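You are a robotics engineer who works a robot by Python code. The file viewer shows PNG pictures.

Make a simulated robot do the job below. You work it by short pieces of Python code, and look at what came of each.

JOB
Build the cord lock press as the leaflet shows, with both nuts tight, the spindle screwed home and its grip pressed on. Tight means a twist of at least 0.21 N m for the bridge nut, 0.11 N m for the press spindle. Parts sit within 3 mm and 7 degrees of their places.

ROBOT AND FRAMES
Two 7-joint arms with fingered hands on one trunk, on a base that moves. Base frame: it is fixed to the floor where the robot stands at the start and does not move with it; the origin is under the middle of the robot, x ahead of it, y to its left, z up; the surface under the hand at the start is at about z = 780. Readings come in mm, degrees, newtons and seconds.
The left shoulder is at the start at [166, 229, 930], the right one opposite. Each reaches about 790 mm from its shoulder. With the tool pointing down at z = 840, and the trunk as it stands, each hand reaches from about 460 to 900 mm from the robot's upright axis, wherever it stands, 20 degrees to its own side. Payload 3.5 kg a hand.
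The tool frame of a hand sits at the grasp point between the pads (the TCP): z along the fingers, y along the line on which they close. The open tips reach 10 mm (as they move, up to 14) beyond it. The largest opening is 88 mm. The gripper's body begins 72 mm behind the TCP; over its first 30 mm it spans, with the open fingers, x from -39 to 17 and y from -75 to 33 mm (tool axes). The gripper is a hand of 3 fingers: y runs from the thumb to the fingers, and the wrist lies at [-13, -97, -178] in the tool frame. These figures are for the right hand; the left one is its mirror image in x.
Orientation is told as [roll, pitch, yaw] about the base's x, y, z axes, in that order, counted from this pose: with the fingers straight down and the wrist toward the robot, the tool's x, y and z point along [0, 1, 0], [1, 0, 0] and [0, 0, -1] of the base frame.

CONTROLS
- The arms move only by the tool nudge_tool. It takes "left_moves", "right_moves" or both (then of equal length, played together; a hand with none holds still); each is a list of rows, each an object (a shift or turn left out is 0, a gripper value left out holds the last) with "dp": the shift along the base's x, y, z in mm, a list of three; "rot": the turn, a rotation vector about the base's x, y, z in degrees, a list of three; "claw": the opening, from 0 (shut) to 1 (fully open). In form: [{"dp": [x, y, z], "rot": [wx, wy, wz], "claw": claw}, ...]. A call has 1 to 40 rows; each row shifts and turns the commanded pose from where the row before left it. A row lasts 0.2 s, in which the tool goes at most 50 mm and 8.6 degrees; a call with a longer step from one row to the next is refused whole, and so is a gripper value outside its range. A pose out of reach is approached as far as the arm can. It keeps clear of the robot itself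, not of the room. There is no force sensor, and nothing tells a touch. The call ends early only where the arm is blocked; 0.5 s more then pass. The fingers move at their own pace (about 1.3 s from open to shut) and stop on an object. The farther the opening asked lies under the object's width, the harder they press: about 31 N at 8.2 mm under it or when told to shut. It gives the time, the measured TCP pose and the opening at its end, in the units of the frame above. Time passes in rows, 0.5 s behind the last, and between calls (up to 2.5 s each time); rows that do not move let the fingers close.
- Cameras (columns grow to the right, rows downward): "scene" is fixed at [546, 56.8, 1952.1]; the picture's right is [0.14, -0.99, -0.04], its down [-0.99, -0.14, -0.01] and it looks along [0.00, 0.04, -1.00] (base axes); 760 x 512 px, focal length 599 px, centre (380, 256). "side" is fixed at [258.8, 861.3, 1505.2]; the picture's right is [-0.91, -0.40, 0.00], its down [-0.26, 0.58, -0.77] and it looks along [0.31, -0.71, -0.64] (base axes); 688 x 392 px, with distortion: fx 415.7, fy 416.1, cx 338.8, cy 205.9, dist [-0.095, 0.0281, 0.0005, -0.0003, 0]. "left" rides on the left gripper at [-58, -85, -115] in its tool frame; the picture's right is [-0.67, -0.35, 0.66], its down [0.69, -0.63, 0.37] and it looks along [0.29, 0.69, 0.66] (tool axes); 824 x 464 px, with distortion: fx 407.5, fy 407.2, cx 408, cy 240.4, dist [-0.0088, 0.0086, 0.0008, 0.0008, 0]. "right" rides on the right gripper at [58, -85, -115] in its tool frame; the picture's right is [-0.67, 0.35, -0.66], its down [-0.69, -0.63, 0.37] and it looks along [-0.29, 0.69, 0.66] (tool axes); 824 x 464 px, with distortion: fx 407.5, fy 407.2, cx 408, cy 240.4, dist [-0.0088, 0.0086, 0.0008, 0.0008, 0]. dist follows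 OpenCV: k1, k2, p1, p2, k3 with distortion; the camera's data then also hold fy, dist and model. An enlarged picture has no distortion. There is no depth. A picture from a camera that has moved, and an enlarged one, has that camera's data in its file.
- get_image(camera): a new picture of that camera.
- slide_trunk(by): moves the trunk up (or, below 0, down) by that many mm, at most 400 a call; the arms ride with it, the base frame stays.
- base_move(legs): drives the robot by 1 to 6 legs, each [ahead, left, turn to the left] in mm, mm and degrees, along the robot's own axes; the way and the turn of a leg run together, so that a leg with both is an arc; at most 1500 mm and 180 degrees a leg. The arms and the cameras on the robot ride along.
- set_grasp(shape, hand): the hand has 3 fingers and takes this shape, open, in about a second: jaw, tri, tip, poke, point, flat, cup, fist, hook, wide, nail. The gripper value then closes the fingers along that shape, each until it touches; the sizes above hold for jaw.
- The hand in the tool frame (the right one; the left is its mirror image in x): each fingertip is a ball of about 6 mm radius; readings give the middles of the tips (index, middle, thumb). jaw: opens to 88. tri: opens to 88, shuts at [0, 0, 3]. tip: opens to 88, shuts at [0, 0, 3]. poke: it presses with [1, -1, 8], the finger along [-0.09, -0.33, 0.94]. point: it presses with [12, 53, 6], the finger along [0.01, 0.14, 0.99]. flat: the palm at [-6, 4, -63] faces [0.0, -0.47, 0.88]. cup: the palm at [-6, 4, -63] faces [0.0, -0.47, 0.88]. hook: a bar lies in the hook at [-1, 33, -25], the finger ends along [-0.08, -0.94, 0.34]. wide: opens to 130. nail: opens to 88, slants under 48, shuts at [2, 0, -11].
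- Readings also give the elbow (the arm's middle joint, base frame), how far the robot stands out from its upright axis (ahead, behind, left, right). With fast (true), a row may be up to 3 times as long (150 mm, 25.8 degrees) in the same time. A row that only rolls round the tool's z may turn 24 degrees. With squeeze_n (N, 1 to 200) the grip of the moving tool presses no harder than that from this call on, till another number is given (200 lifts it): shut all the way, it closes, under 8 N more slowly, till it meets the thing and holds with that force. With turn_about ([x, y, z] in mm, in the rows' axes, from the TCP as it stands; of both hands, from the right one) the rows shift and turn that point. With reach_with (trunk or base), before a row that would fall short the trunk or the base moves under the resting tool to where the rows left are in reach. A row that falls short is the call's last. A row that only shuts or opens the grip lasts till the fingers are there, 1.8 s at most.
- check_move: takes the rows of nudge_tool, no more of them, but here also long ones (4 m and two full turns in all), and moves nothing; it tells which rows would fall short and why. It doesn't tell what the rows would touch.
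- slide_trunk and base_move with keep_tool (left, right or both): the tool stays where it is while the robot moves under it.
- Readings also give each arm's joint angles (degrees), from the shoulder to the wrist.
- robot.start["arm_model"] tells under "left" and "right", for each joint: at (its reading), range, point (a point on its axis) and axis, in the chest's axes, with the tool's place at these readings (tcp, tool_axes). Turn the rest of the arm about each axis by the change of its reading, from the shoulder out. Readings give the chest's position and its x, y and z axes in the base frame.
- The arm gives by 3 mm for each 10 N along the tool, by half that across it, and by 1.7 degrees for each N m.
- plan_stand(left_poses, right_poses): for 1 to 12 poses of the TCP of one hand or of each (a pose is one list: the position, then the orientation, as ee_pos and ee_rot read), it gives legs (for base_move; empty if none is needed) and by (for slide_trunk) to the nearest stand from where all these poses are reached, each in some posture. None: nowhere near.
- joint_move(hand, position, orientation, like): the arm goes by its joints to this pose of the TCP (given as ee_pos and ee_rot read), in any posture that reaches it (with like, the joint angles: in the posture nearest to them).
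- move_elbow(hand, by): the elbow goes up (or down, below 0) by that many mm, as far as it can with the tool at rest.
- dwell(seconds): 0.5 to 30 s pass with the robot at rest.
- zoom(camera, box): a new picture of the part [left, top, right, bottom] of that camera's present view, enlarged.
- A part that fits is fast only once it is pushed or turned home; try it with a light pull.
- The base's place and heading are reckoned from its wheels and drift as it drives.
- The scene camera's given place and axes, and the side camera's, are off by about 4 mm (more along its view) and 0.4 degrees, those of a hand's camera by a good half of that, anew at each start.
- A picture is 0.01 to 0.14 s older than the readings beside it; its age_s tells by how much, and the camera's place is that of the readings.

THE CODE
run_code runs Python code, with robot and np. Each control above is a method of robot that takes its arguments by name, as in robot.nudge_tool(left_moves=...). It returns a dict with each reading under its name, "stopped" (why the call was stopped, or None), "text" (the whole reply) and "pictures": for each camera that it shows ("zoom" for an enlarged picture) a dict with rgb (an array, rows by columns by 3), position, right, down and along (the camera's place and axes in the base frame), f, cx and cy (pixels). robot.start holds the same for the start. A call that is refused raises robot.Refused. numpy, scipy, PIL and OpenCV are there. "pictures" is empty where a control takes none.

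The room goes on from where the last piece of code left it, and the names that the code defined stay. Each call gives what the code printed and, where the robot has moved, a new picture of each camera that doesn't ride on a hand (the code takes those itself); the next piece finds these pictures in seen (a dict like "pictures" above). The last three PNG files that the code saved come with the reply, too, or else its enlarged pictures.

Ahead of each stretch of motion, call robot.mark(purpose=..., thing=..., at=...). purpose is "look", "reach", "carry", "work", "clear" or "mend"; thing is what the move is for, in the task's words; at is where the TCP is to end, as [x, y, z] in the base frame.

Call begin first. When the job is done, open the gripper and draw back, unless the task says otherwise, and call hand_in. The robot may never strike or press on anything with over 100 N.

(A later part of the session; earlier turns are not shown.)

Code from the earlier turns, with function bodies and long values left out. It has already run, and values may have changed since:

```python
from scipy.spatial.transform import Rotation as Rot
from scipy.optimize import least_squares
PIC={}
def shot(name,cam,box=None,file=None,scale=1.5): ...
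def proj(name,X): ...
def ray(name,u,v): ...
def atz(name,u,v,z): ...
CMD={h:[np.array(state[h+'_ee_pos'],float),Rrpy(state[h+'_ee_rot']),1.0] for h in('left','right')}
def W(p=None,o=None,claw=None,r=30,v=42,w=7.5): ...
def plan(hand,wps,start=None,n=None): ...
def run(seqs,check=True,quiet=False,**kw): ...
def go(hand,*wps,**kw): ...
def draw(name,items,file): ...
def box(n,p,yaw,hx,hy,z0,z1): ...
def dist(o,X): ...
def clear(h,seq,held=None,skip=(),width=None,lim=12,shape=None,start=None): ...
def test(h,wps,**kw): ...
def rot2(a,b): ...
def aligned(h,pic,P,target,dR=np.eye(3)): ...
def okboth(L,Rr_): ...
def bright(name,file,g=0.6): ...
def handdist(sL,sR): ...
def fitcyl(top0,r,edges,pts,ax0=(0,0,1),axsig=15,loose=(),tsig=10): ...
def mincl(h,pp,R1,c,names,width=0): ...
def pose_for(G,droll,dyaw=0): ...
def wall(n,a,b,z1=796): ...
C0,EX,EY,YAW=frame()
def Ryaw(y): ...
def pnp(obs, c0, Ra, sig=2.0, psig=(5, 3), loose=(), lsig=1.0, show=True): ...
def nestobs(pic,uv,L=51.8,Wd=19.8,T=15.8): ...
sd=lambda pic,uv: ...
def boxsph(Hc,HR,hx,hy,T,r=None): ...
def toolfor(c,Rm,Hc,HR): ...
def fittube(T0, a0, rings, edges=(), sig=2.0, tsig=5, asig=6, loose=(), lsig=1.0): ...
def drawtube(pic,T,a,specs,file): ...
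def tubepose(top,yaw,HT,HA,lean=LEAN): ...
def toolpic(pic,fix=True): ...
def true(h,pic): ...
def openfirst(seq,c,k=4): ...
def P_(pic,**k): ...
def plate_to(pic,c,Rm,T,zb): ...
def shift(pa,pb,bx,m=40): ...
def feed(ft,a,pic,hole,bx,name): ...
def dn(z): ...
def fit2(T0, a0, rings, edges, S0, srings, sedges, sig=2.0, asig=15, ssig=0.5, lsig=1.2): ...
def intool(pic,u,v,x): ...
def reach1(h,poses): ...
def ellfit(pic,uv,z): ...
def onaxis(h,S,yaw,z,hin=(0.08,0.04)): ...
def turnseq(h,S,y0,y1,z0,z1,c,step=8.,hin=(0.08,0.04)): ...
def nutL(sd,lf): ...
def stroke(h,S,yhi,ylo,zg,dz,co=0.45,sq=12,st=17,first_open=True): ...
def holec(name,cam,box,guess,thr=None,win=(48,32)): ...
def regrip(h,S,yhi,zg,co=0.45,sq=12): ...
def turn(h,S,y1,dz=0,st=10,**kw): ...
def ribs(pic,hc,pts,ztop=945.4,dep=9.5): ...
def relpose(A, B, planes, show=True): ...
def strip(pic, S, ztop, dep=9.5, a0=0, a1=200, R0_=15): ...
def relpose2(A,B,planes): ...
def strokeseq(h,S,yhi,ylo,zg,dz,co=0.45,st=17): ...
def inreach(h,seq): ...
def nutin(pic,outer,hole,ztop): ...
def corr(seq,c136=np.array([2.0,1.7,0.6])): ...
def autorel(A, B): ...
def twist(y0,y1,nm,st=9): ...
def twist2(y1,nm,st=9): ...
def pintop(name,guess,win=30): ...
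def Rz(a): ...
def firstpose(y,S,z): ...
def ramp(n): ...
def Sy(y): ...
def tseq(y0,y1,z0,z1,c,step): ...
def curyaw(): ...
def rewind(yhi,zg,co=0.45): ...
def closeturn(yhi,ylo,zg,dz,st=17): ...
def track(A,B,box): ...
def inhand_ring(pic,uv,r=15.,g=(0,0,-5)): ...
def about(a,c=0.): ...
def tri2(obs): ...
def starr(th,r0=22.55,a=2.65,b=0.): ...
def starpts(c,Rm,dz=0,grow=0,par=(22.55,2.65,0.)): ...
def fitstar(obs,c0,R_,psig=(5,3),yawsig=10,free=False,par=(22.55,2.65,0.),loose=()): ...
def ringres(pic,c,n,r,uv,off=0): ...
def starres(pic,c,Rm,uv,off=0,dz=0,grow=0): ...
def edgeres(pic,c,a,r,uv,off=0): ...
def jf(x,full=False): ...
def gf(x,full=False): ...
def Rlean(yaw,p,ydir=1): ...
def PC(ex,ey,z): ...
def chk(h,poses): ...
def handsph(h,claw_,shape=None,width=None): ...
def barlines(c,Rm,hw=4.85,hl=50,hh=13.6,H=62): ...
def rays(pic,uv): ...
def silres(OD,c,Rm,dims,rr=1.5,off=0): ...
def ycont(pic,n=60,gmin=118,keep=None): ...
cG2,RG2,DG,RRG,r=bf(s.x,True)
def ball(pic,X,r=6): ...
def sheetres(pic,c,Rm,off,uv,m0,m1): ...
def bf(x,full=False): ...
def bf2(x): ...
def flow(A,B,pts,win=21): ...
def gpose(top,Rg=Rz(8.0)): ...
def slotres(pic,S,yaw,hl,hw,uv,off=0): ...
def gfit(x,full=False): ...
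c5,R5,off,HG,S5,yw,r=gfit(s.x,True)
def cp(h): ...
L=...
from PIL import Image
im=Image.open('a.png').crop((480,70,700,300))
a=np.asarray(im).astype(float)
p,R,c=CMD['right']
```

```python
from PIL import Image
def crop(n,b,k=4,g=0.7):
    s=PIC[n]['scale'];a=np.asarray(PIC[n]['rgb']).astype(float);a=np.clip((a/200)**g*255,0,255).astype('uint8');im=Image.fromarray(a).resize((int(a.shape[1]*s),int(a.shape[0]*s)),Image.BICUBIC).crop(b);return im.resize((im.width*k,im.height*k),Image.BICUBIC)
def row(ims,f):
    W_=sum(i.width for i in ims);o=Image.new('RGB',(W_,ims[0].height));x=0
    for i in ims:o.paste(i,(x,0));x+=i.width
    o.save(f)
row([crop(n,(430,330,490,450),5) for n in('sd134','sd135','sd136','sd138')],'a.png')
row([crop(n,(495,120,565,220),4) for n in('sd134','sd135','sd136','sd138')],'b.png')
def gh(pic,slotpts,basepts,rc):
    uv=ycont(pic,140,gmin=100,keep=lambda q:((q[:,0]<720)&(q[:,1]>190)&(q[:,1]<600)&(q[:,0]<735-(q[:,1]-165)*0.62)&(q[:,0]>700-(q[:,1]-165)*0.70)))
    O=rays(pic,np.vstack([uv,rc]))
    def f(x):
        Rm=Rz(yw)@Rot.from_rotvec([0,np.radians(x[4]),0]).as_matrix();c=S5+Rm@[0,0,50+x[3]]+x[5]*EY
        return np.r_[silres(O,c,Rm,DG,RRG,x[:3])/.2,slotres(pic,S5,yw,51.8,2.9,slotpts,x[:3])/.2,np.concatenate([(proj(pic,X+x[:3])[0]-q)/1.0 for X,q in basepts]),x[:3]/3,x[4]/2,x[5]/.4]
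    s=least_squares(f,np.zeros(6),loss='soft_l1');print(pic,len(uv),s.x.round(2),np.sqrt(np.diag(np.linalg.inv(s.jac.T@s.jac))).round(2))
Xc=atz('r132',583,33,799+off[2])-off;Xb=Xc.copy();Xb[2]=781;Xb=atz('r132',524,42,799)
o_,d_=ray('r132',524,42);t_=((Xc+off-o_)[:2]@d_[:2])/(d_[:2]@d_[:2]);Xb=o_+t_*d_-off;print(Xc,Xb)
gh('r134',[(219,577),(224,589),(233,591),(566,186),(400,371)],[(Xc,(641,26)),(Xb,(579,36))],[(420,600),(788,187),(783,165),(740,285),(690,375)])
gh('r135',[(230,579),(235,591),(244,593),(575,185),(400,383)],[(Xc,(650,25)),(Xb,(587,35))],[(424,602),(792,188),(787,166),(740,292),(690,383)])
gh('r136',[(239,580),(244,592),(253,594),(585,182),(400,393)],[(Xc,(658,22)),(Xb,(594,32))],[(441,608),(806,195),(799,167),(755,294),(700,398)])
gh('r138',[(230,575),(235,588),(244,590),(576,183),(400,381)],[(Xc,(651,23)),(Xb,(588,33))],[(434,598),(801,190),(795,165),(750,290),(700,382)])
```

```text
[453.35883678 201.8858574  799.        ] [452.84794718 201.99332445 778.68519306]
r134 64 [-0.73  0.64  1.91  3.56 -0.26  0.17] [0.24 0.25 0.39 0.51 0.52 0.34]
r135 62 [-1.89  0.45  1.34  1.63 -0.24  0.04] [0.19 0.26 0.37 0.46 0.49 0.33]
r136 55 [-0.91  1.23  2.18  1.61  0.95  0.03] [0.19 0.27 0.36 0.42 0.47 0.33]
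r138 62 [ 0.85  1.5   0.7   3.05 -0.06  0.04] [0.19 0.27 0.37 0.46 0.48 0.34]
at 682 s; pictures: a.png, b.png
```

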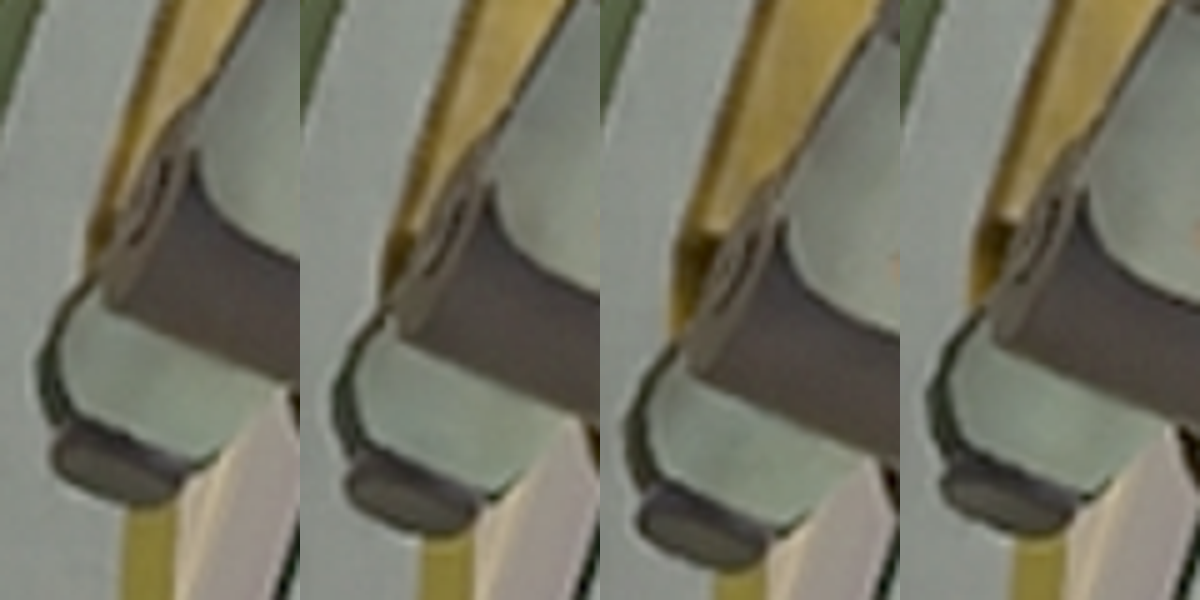

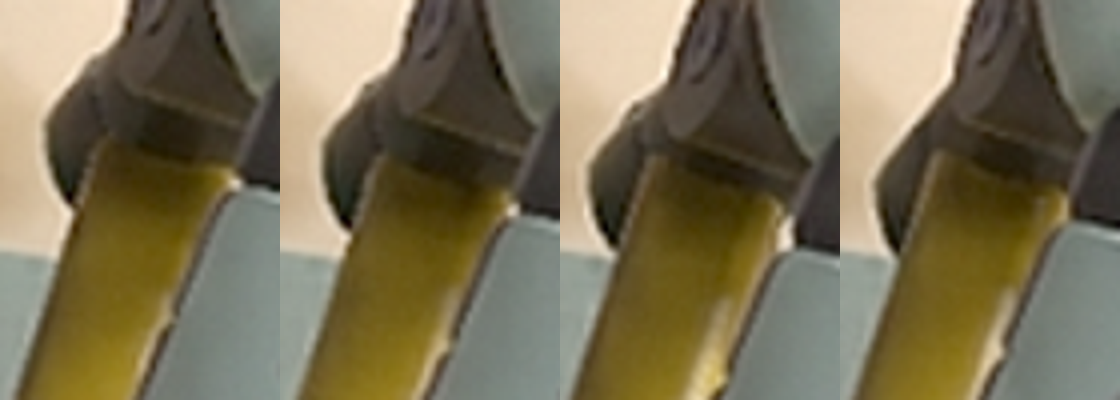

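```python
p,R,c=CMD['right']
pp,RR=true('right','r138');tcp=pp-np.array([0.85,1.5,0.7])      # true TCP in the world, under ~1 mm of pull
pp6,_=true('right','r134');print(CMD['right'][0],tcp,pp6-np.array([-0.73,0.64,1.91]))
eW=np.array([483.99,104.98,846.1])-(pp6-np.array([-0.73,0.64,1.91])) if False else (p+[0,0,2.5])-(pp6-np.array([-0.73,0.64,1.91]));print('cmd-true',eW)
th=np.array([-0.2,-45,2.5]);mi=np.array([-9,45,3.]);top=S5+[0,0,51.3]
Rb=rot2(RR@((mi-th)/np.linalg.norm(mi-th)),Rz(yw)@np.array([0.004,1,0]))@RR
Pp=top+[0,0,6]-Rb@((th+mi)/2);Rp=Rb@RR.T@R;print(np.degrees(Rot.from_matrix(Rb@RR.T).as_rotvec()),Pp+eW)
print('index',(Rz(yw).T@(Pp+Rb@np.array([5,45,2.5])-top)).round(1))
q=p+[0,0,-2.5];pre=Pp+eW+[0,0,4]
seq=[(p+[0,0,-1.2],R,c),(q,R,c),(q,R,0.78),(q,R,0.86)]+plan('right',[W(pre,Rp,0.86,v=7)],start=(q,R,0.86))+[(pre,Rp,0.6)]
clear('right',seq,lim=14,skip=('guard',))
robot.mark(purpose='work',thing='guard',at=(Pp).round().tolist())
run({'right':seq})
shot('r139','right',[190,170,570,464],'a.png');shot('sd139','side',[350,180,410,245],'b.png');shot('sc139','scene',[335,262,425,308],'c.png')
```

```text
[483.98057478 104.95221578 843.58409692] [482.66115976 102.56026813 843.25346351] [482.27748711 102.67753472 846.18072793]
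cmd-true [ 1.70308767  2.27468106 -0.096631  ]
[-0.67916068 -0.09336778 -1.42489555] [481.198684   106.51439069 857.0340888 ]
index [-12.9  43.9   1.3]
rows 10 near: {'silverP': (11.7, 'thumb', 6)}
right t 691.4 pos [479.1 106.  861.1] rot [-21.5, 1.8, 102.8] err [-2.1 -0.5  0.1] [-0.4 -0.2 -0.3] w 78.9 tips [[4.9, 46.0, 3.2], [-9.4, 44.3, 3.2], [0.1, -46.0, 2.8]]
at 691 s; pictures: scene, side, a.png, b.png, c.png
```

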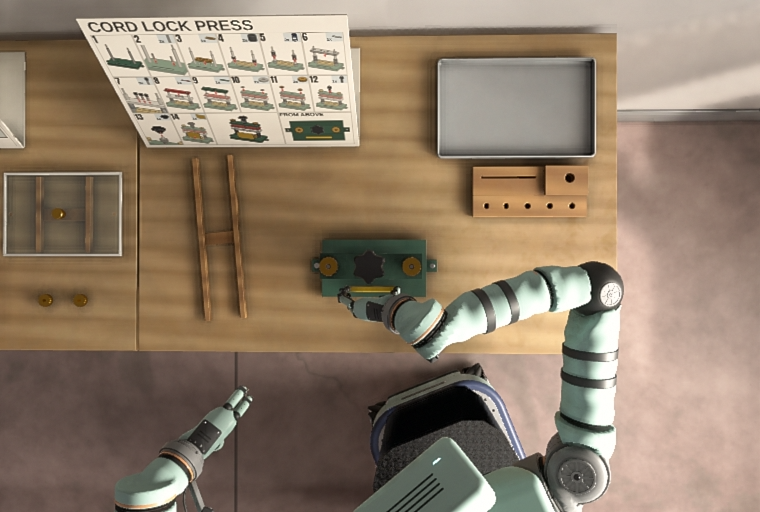

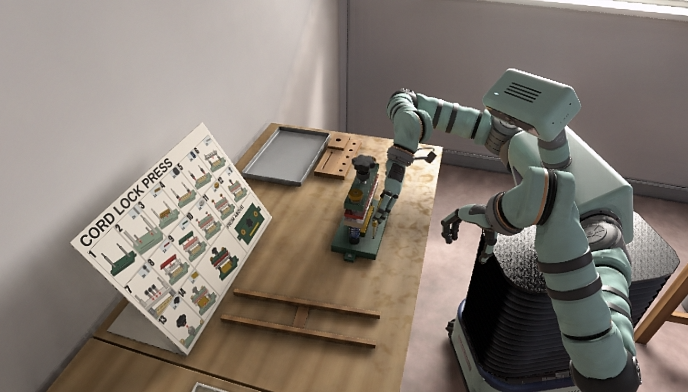

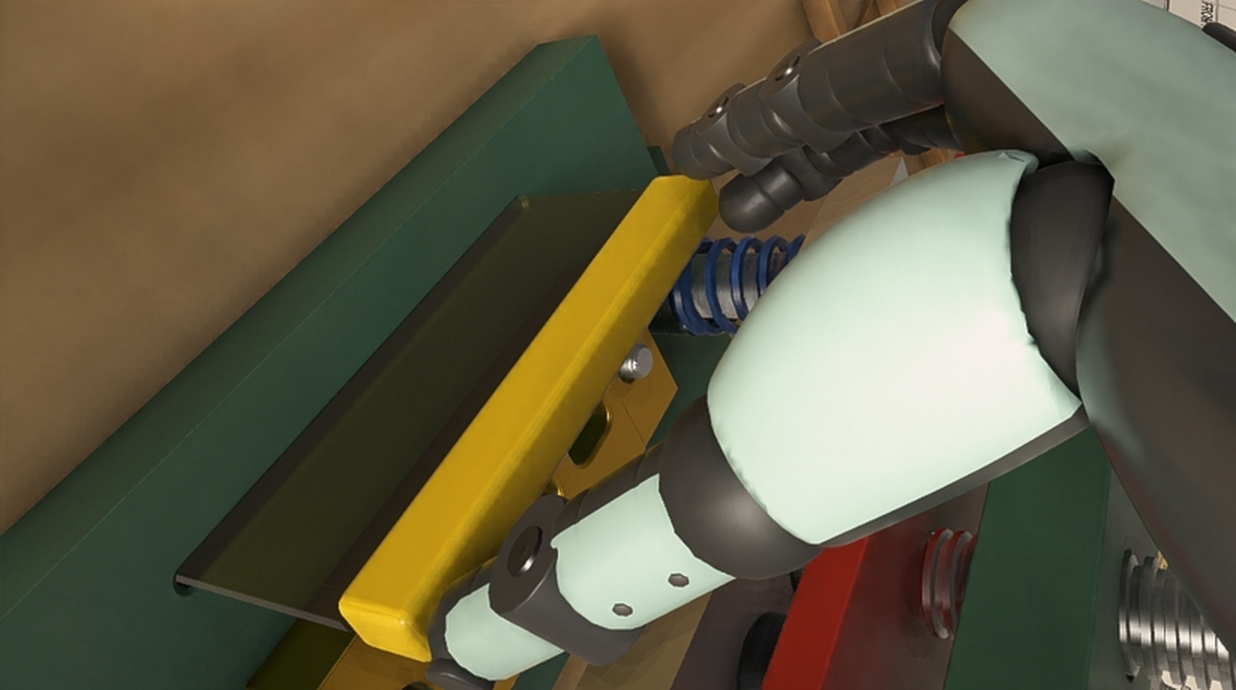

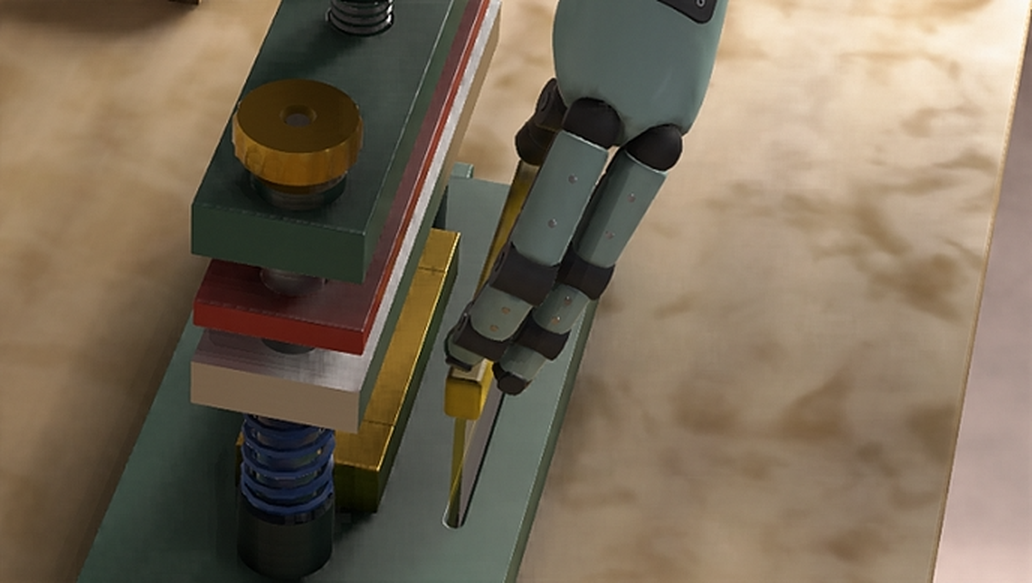

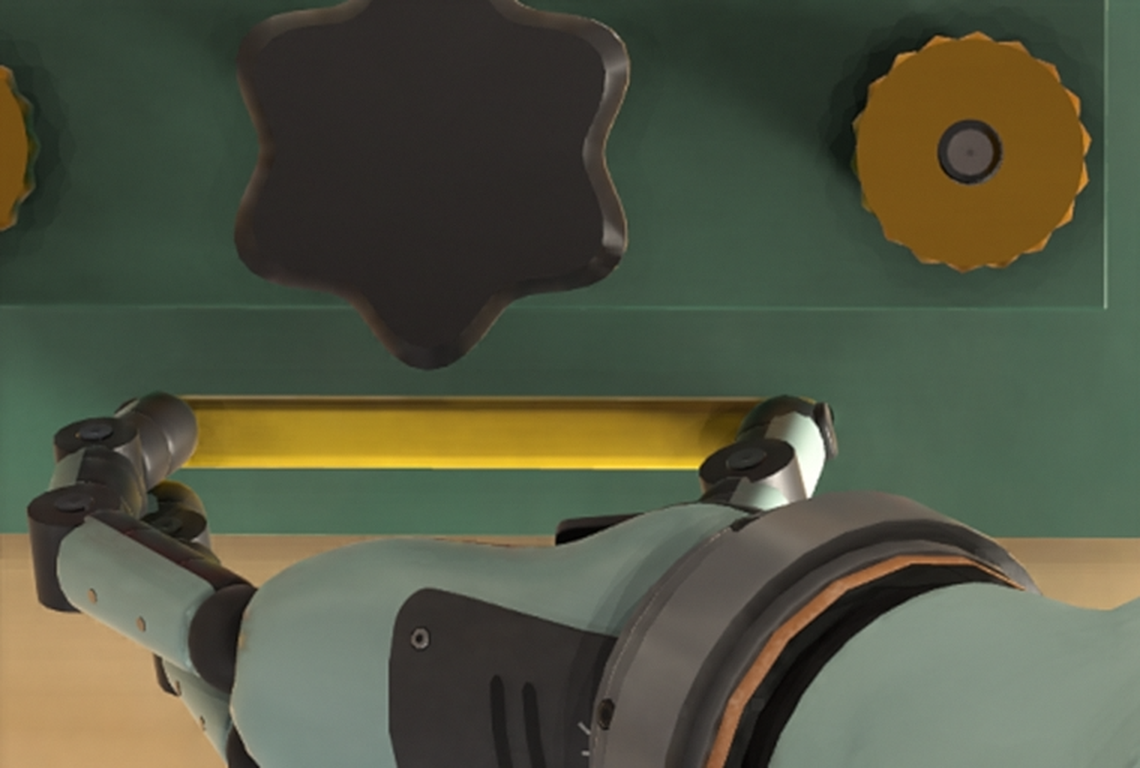

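```python
p,R,c=CMD['right']
shot('sd139z','side',[366,214,392,232])
go('right',W(p+[0,0,-2.5],None,0.53,r=1,v=2),W(p+[0,0,-10],v=2))
shot('r140','right',[190,170,570,464],'a.png');shot('sd140','side',[350,180,410,245],'b.png');shot('sc140','scene',[335,262,425,308],'c.png');shot('sd140z','side',[366,214,392,232])
print('hand',track('sd139','sd140',(550,90,690,230)),'bar',track('sd139','sd140',(440,392,476,430)))
```

```text
right t 693.3 pos [479.1 108.3 858.2] rot [-21.9, 1.4, 102.7] err [-2.1  1.8  7.2] [ 0.1 -0.5 -0.4] w 60.6 tips [[5.3, 37.0, 4.1], [-9.8, 34.8, 2.5], [-4.6, -34.4, 2.8]]
hand (np.float64(4.3), np.float64(9.6), 0.97) bar (np.float64(-4.8), np.float64(-0.9), 0.89)
at 693 s; pictures: scene, side, a.png, b.png, c.png
```

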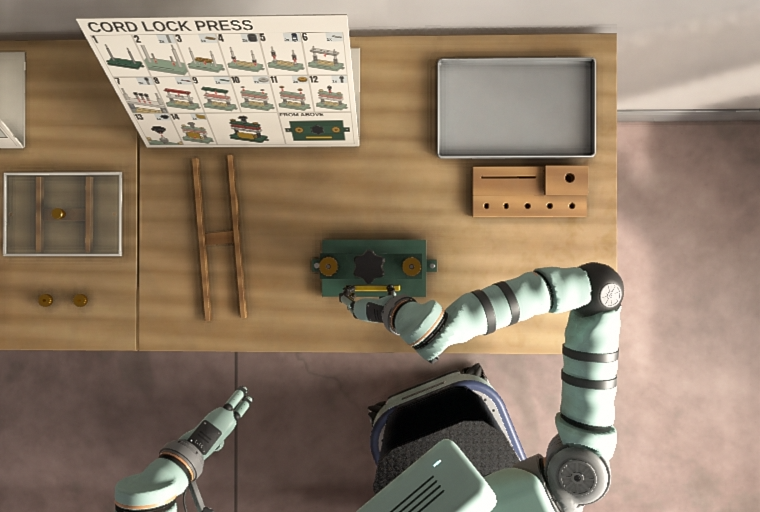

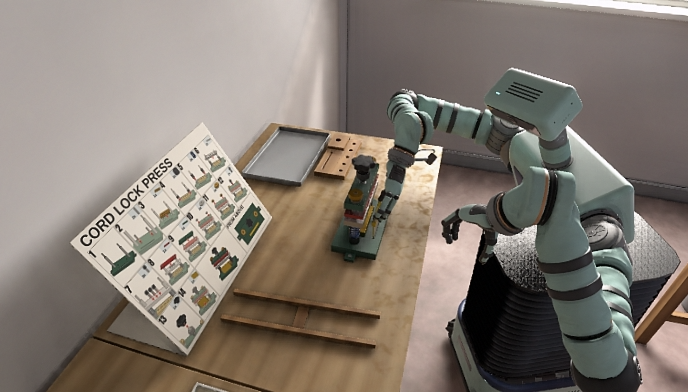

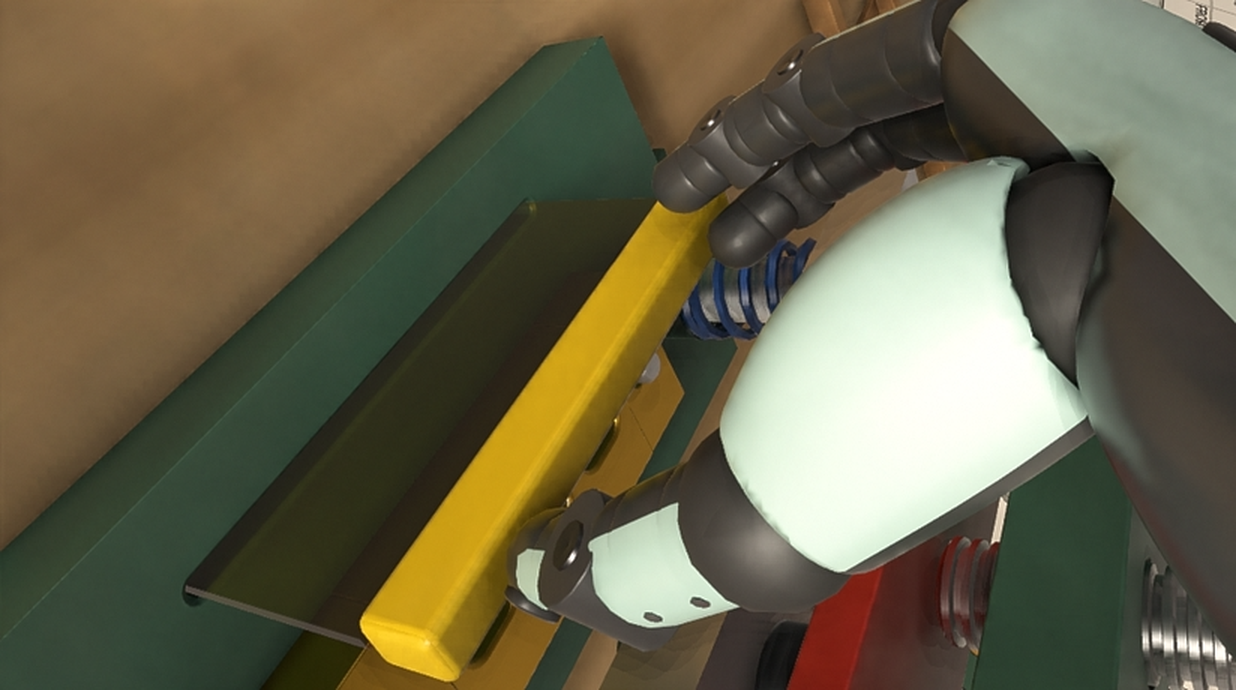

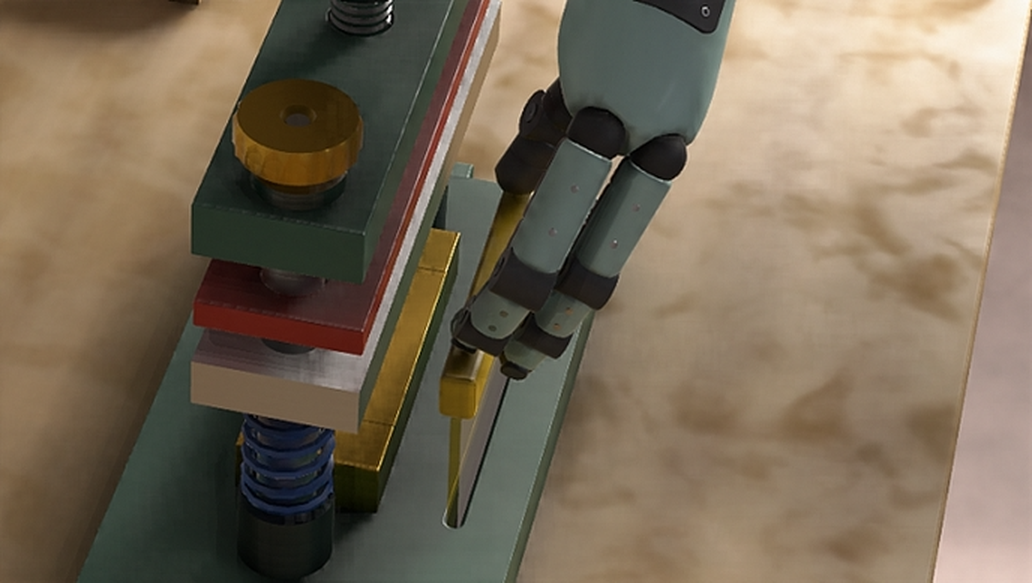

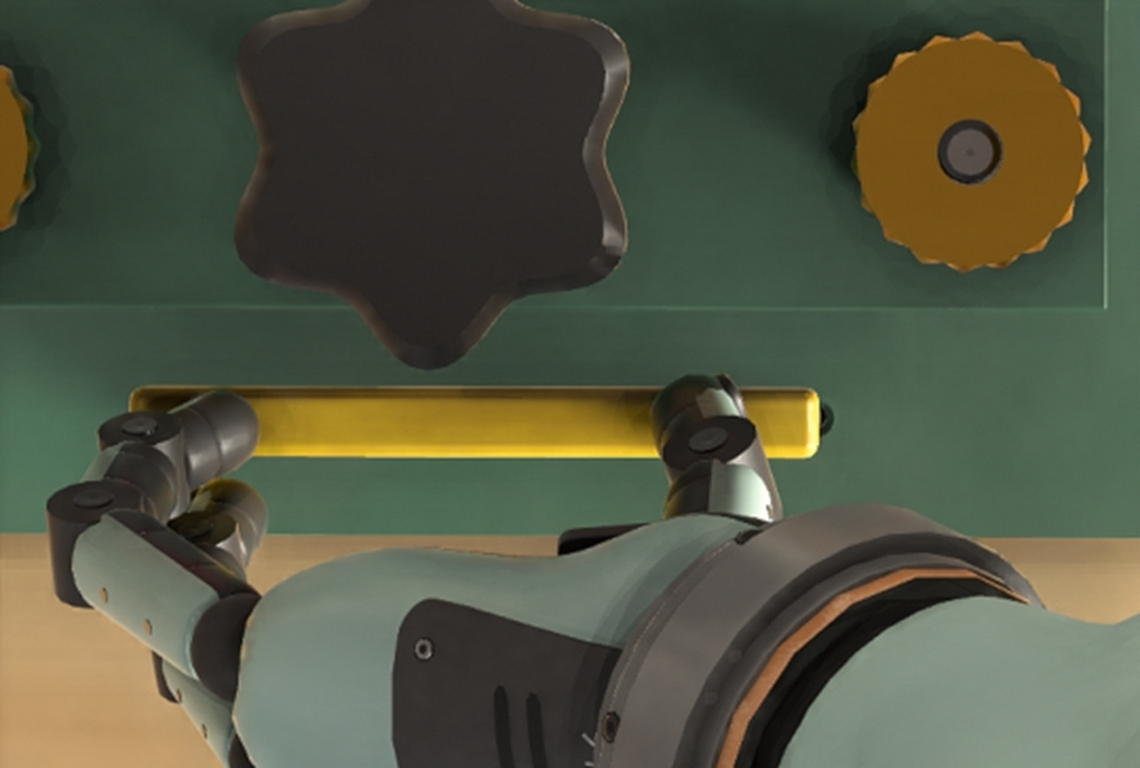

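```python
p,R,c=CMD['right']
wps=[W(p-2*EX+[0,0,14],r=3,v=5),W(p-16*EX+[0,0,40],None,0.6,r=15,v=16),W(p-75*EX-130*EY+[0,0,110],Rlean(8,8),1.0,v=32)]
box('guard',S5,8,5.5,50,799,851)
seq=test('right',wps,lim=25)
robot.mark(purpose='clear',thing='guard',at=wps[-1]['p'].round().tolist())
run({'right':seq})
shot('r141f','right',None,'a.png');shot('sd141','side',[322,148,412,266],'b.png');shot('sc141','scene',[305,228,445,308],'c.png')
```

```text
rows 12 near: {'guard': (-7.8, 'thumb', 0), 'grip': (19.8, 'palm', 3), 'silverP': (12.3, 'middle', 0), 'redP': (16.3, 'middle', 3), 'bridge': (20.1, 'middle', 2)}
every row is in reach
right t 696.2 pos [422.1 -32.9 961.3] rot [-8.2, 0.1, 97.8] err [-2.9 -0.2  0.3] [-0.1 -0.2 -0.2] w 119.4 tips [[4.9, 68.4, -8.1], [-8.5, 69.9, -9.9], [0.4, -69.9, -12.2]]
at 697 s; pictures: scene, side, a.png, b.png, c.png
```

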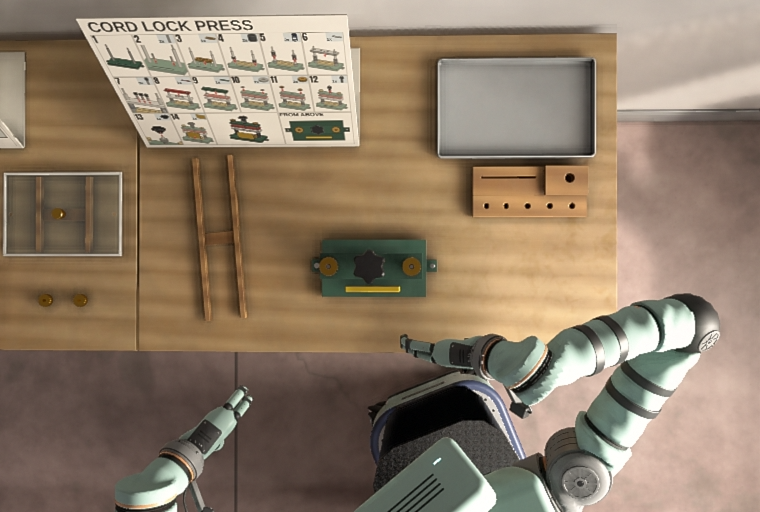

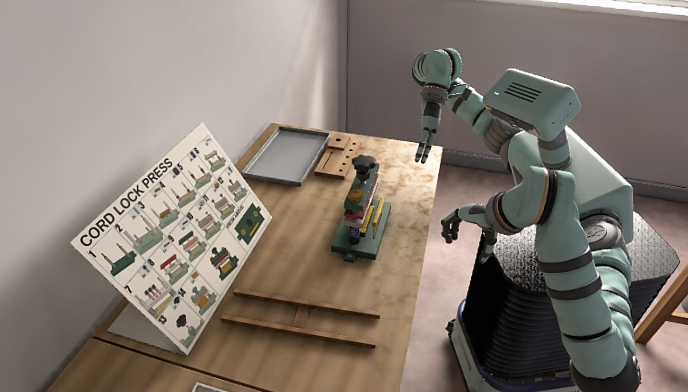

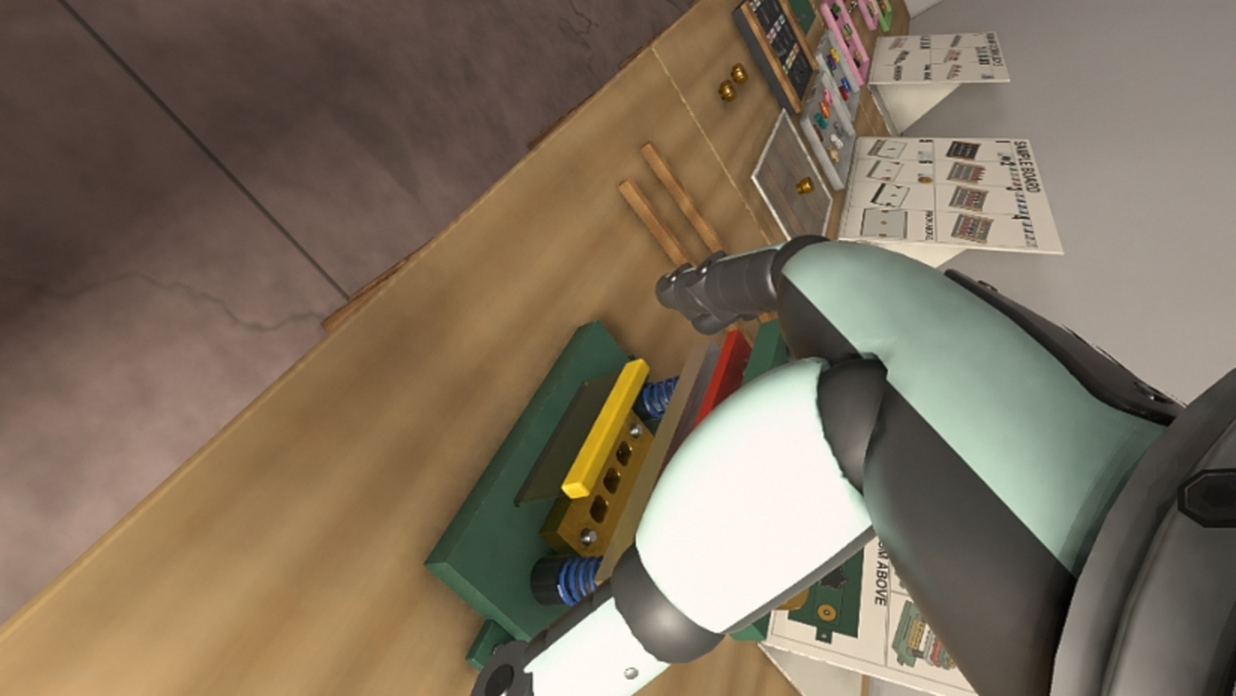

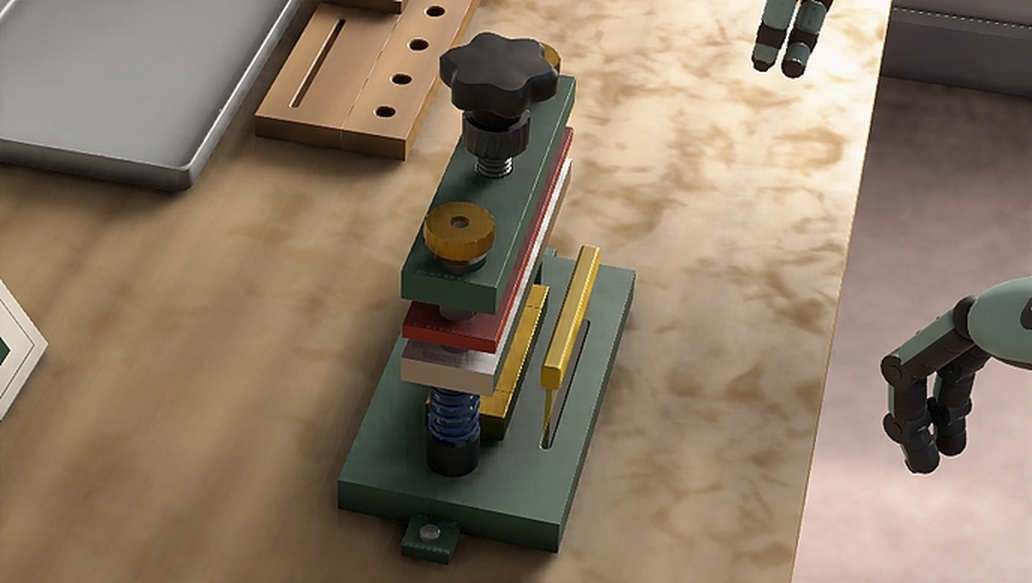

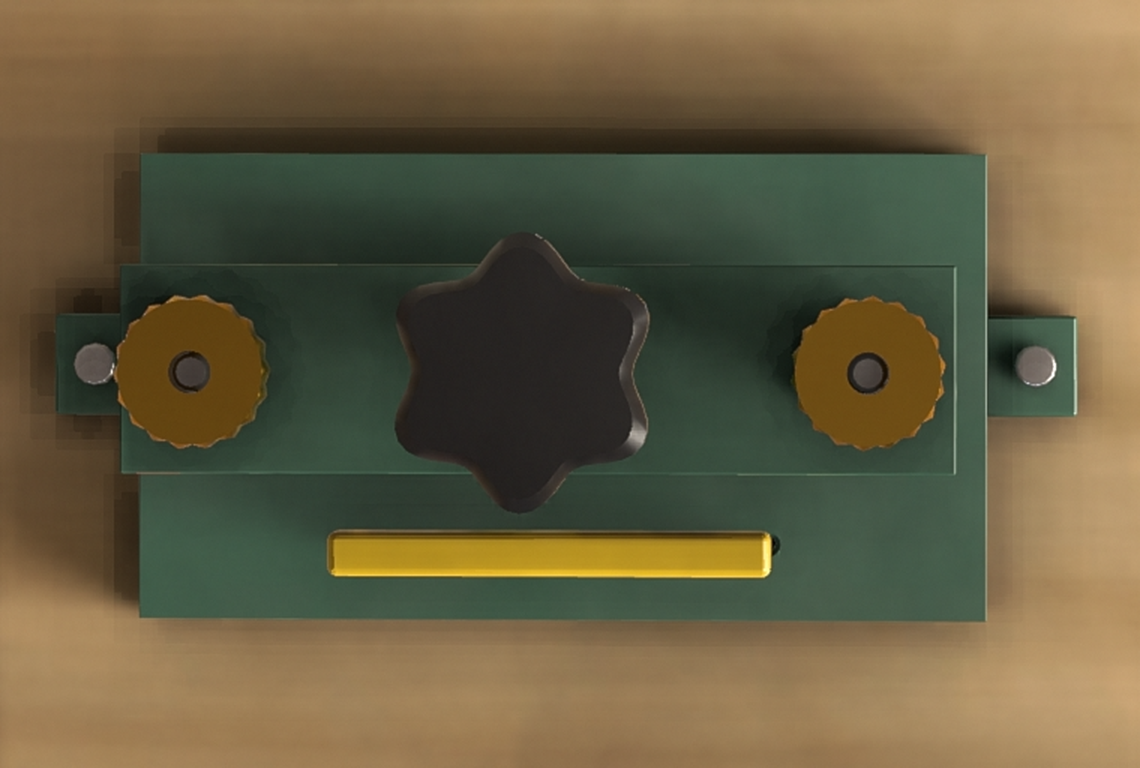

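```python
shot('sd142','side',[338,136,394,192]);print('star',track('sd120','sd142',(430,190,570,330)),'spindle',track('sd120','sd142',(420,410,550,500)))
shot('sd142p','side',[335,165,395,235]);print('red',track('s101p','sd142p',(330,400,380,435)),'nutL',track('s101p','sd142p',(380,200,500,300)))
shot('sc142','scene',[335,262,425,308],'a.png');shot('sd142g','side',[350,180,410,245],'b.png');shot('l142','left',None,'c.png')
O2=rays('sc142',ycont('sc142',60,gmin=90,keep=lambda q:q[:,1]>430));O3=rays('sd141',[(541,370),(541,384),(546,389),(558,388),(599,250),(596,247),(582,246),(562,305)])
def f(x):
    Rm=Rz(yw)@Rot.from_rotvec([0,np.radians(x[1]),0]).as_matrix();c=S5+Rm@[0,0,50+x[0]]+x[2]*EY
    return np.r_[silres(O2,c,Rm,DG,RRG)/.3,silres(O3,c,Rm,DG,RRG)/.3]
s=least_squares(f,np.zeros(3),loss='soft_l1');print('top over base, lean, along',(s.x+[50,0,0]).round(2),len(O2[0]),np.median(abs(s.fun)).round(2))
```

```text
star (np.float64(-0.1), np.float64(-0.0), 1.0) spindle (np.float64(-0.1), np.float64(0.1), 0.94)
red (np.float64(0.0), np.float64(0.1), 0.99) nutL (np.float64(-0.0), np.float64(0.1), 0.85)
top over base, lean, along [51.36 -0.21 -0.38] 30 0.33
at 697 s; pictures: a.png, b.png, c.png
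```

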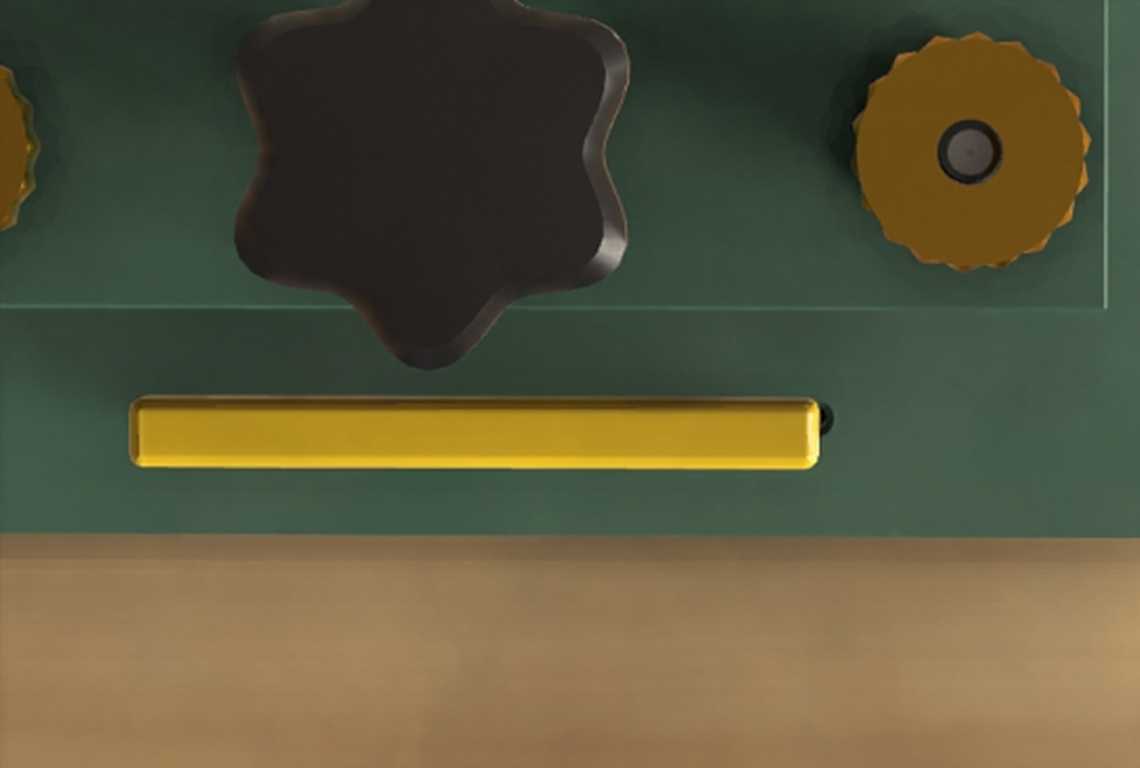

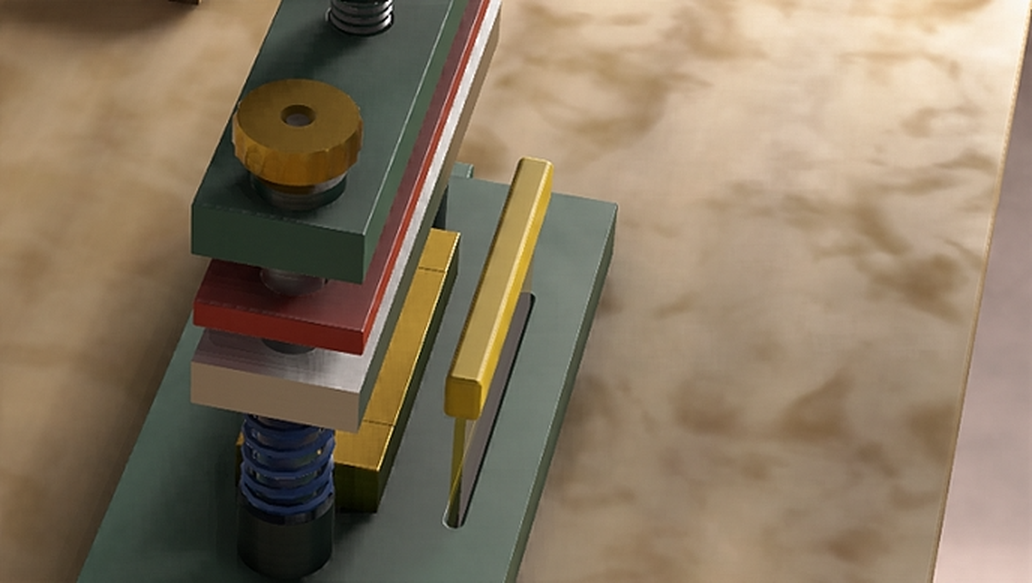

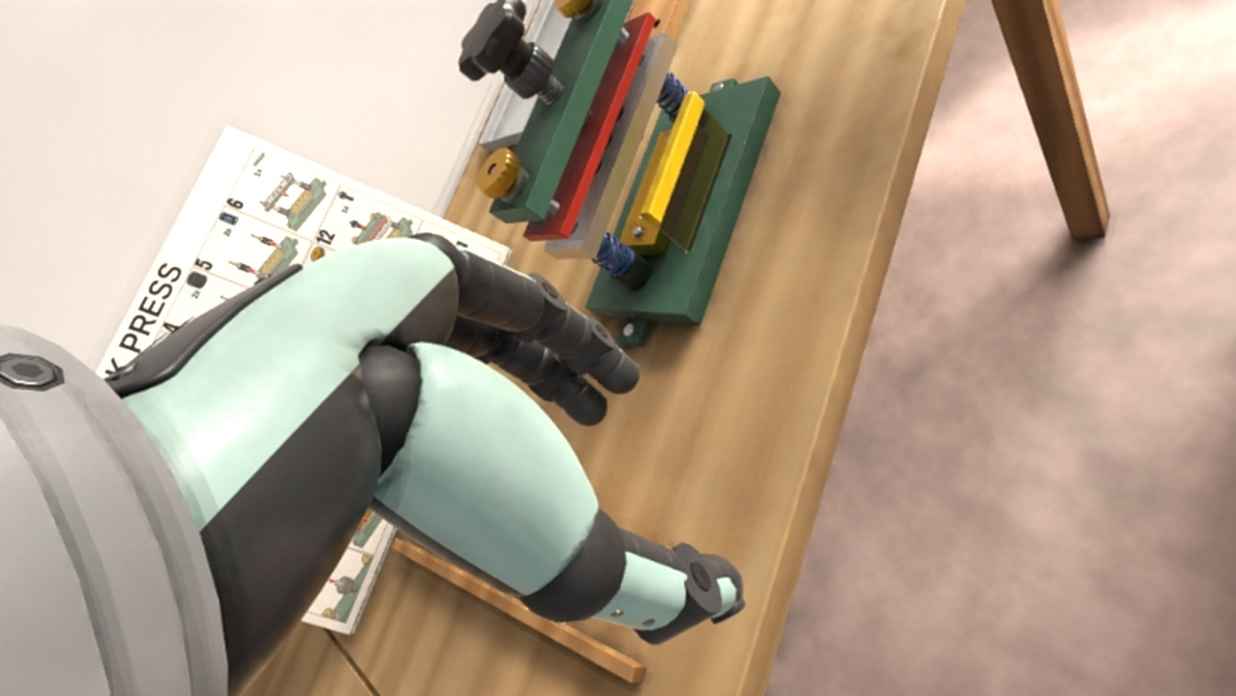

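Request:
hand_in()

```text
Handed in.
```

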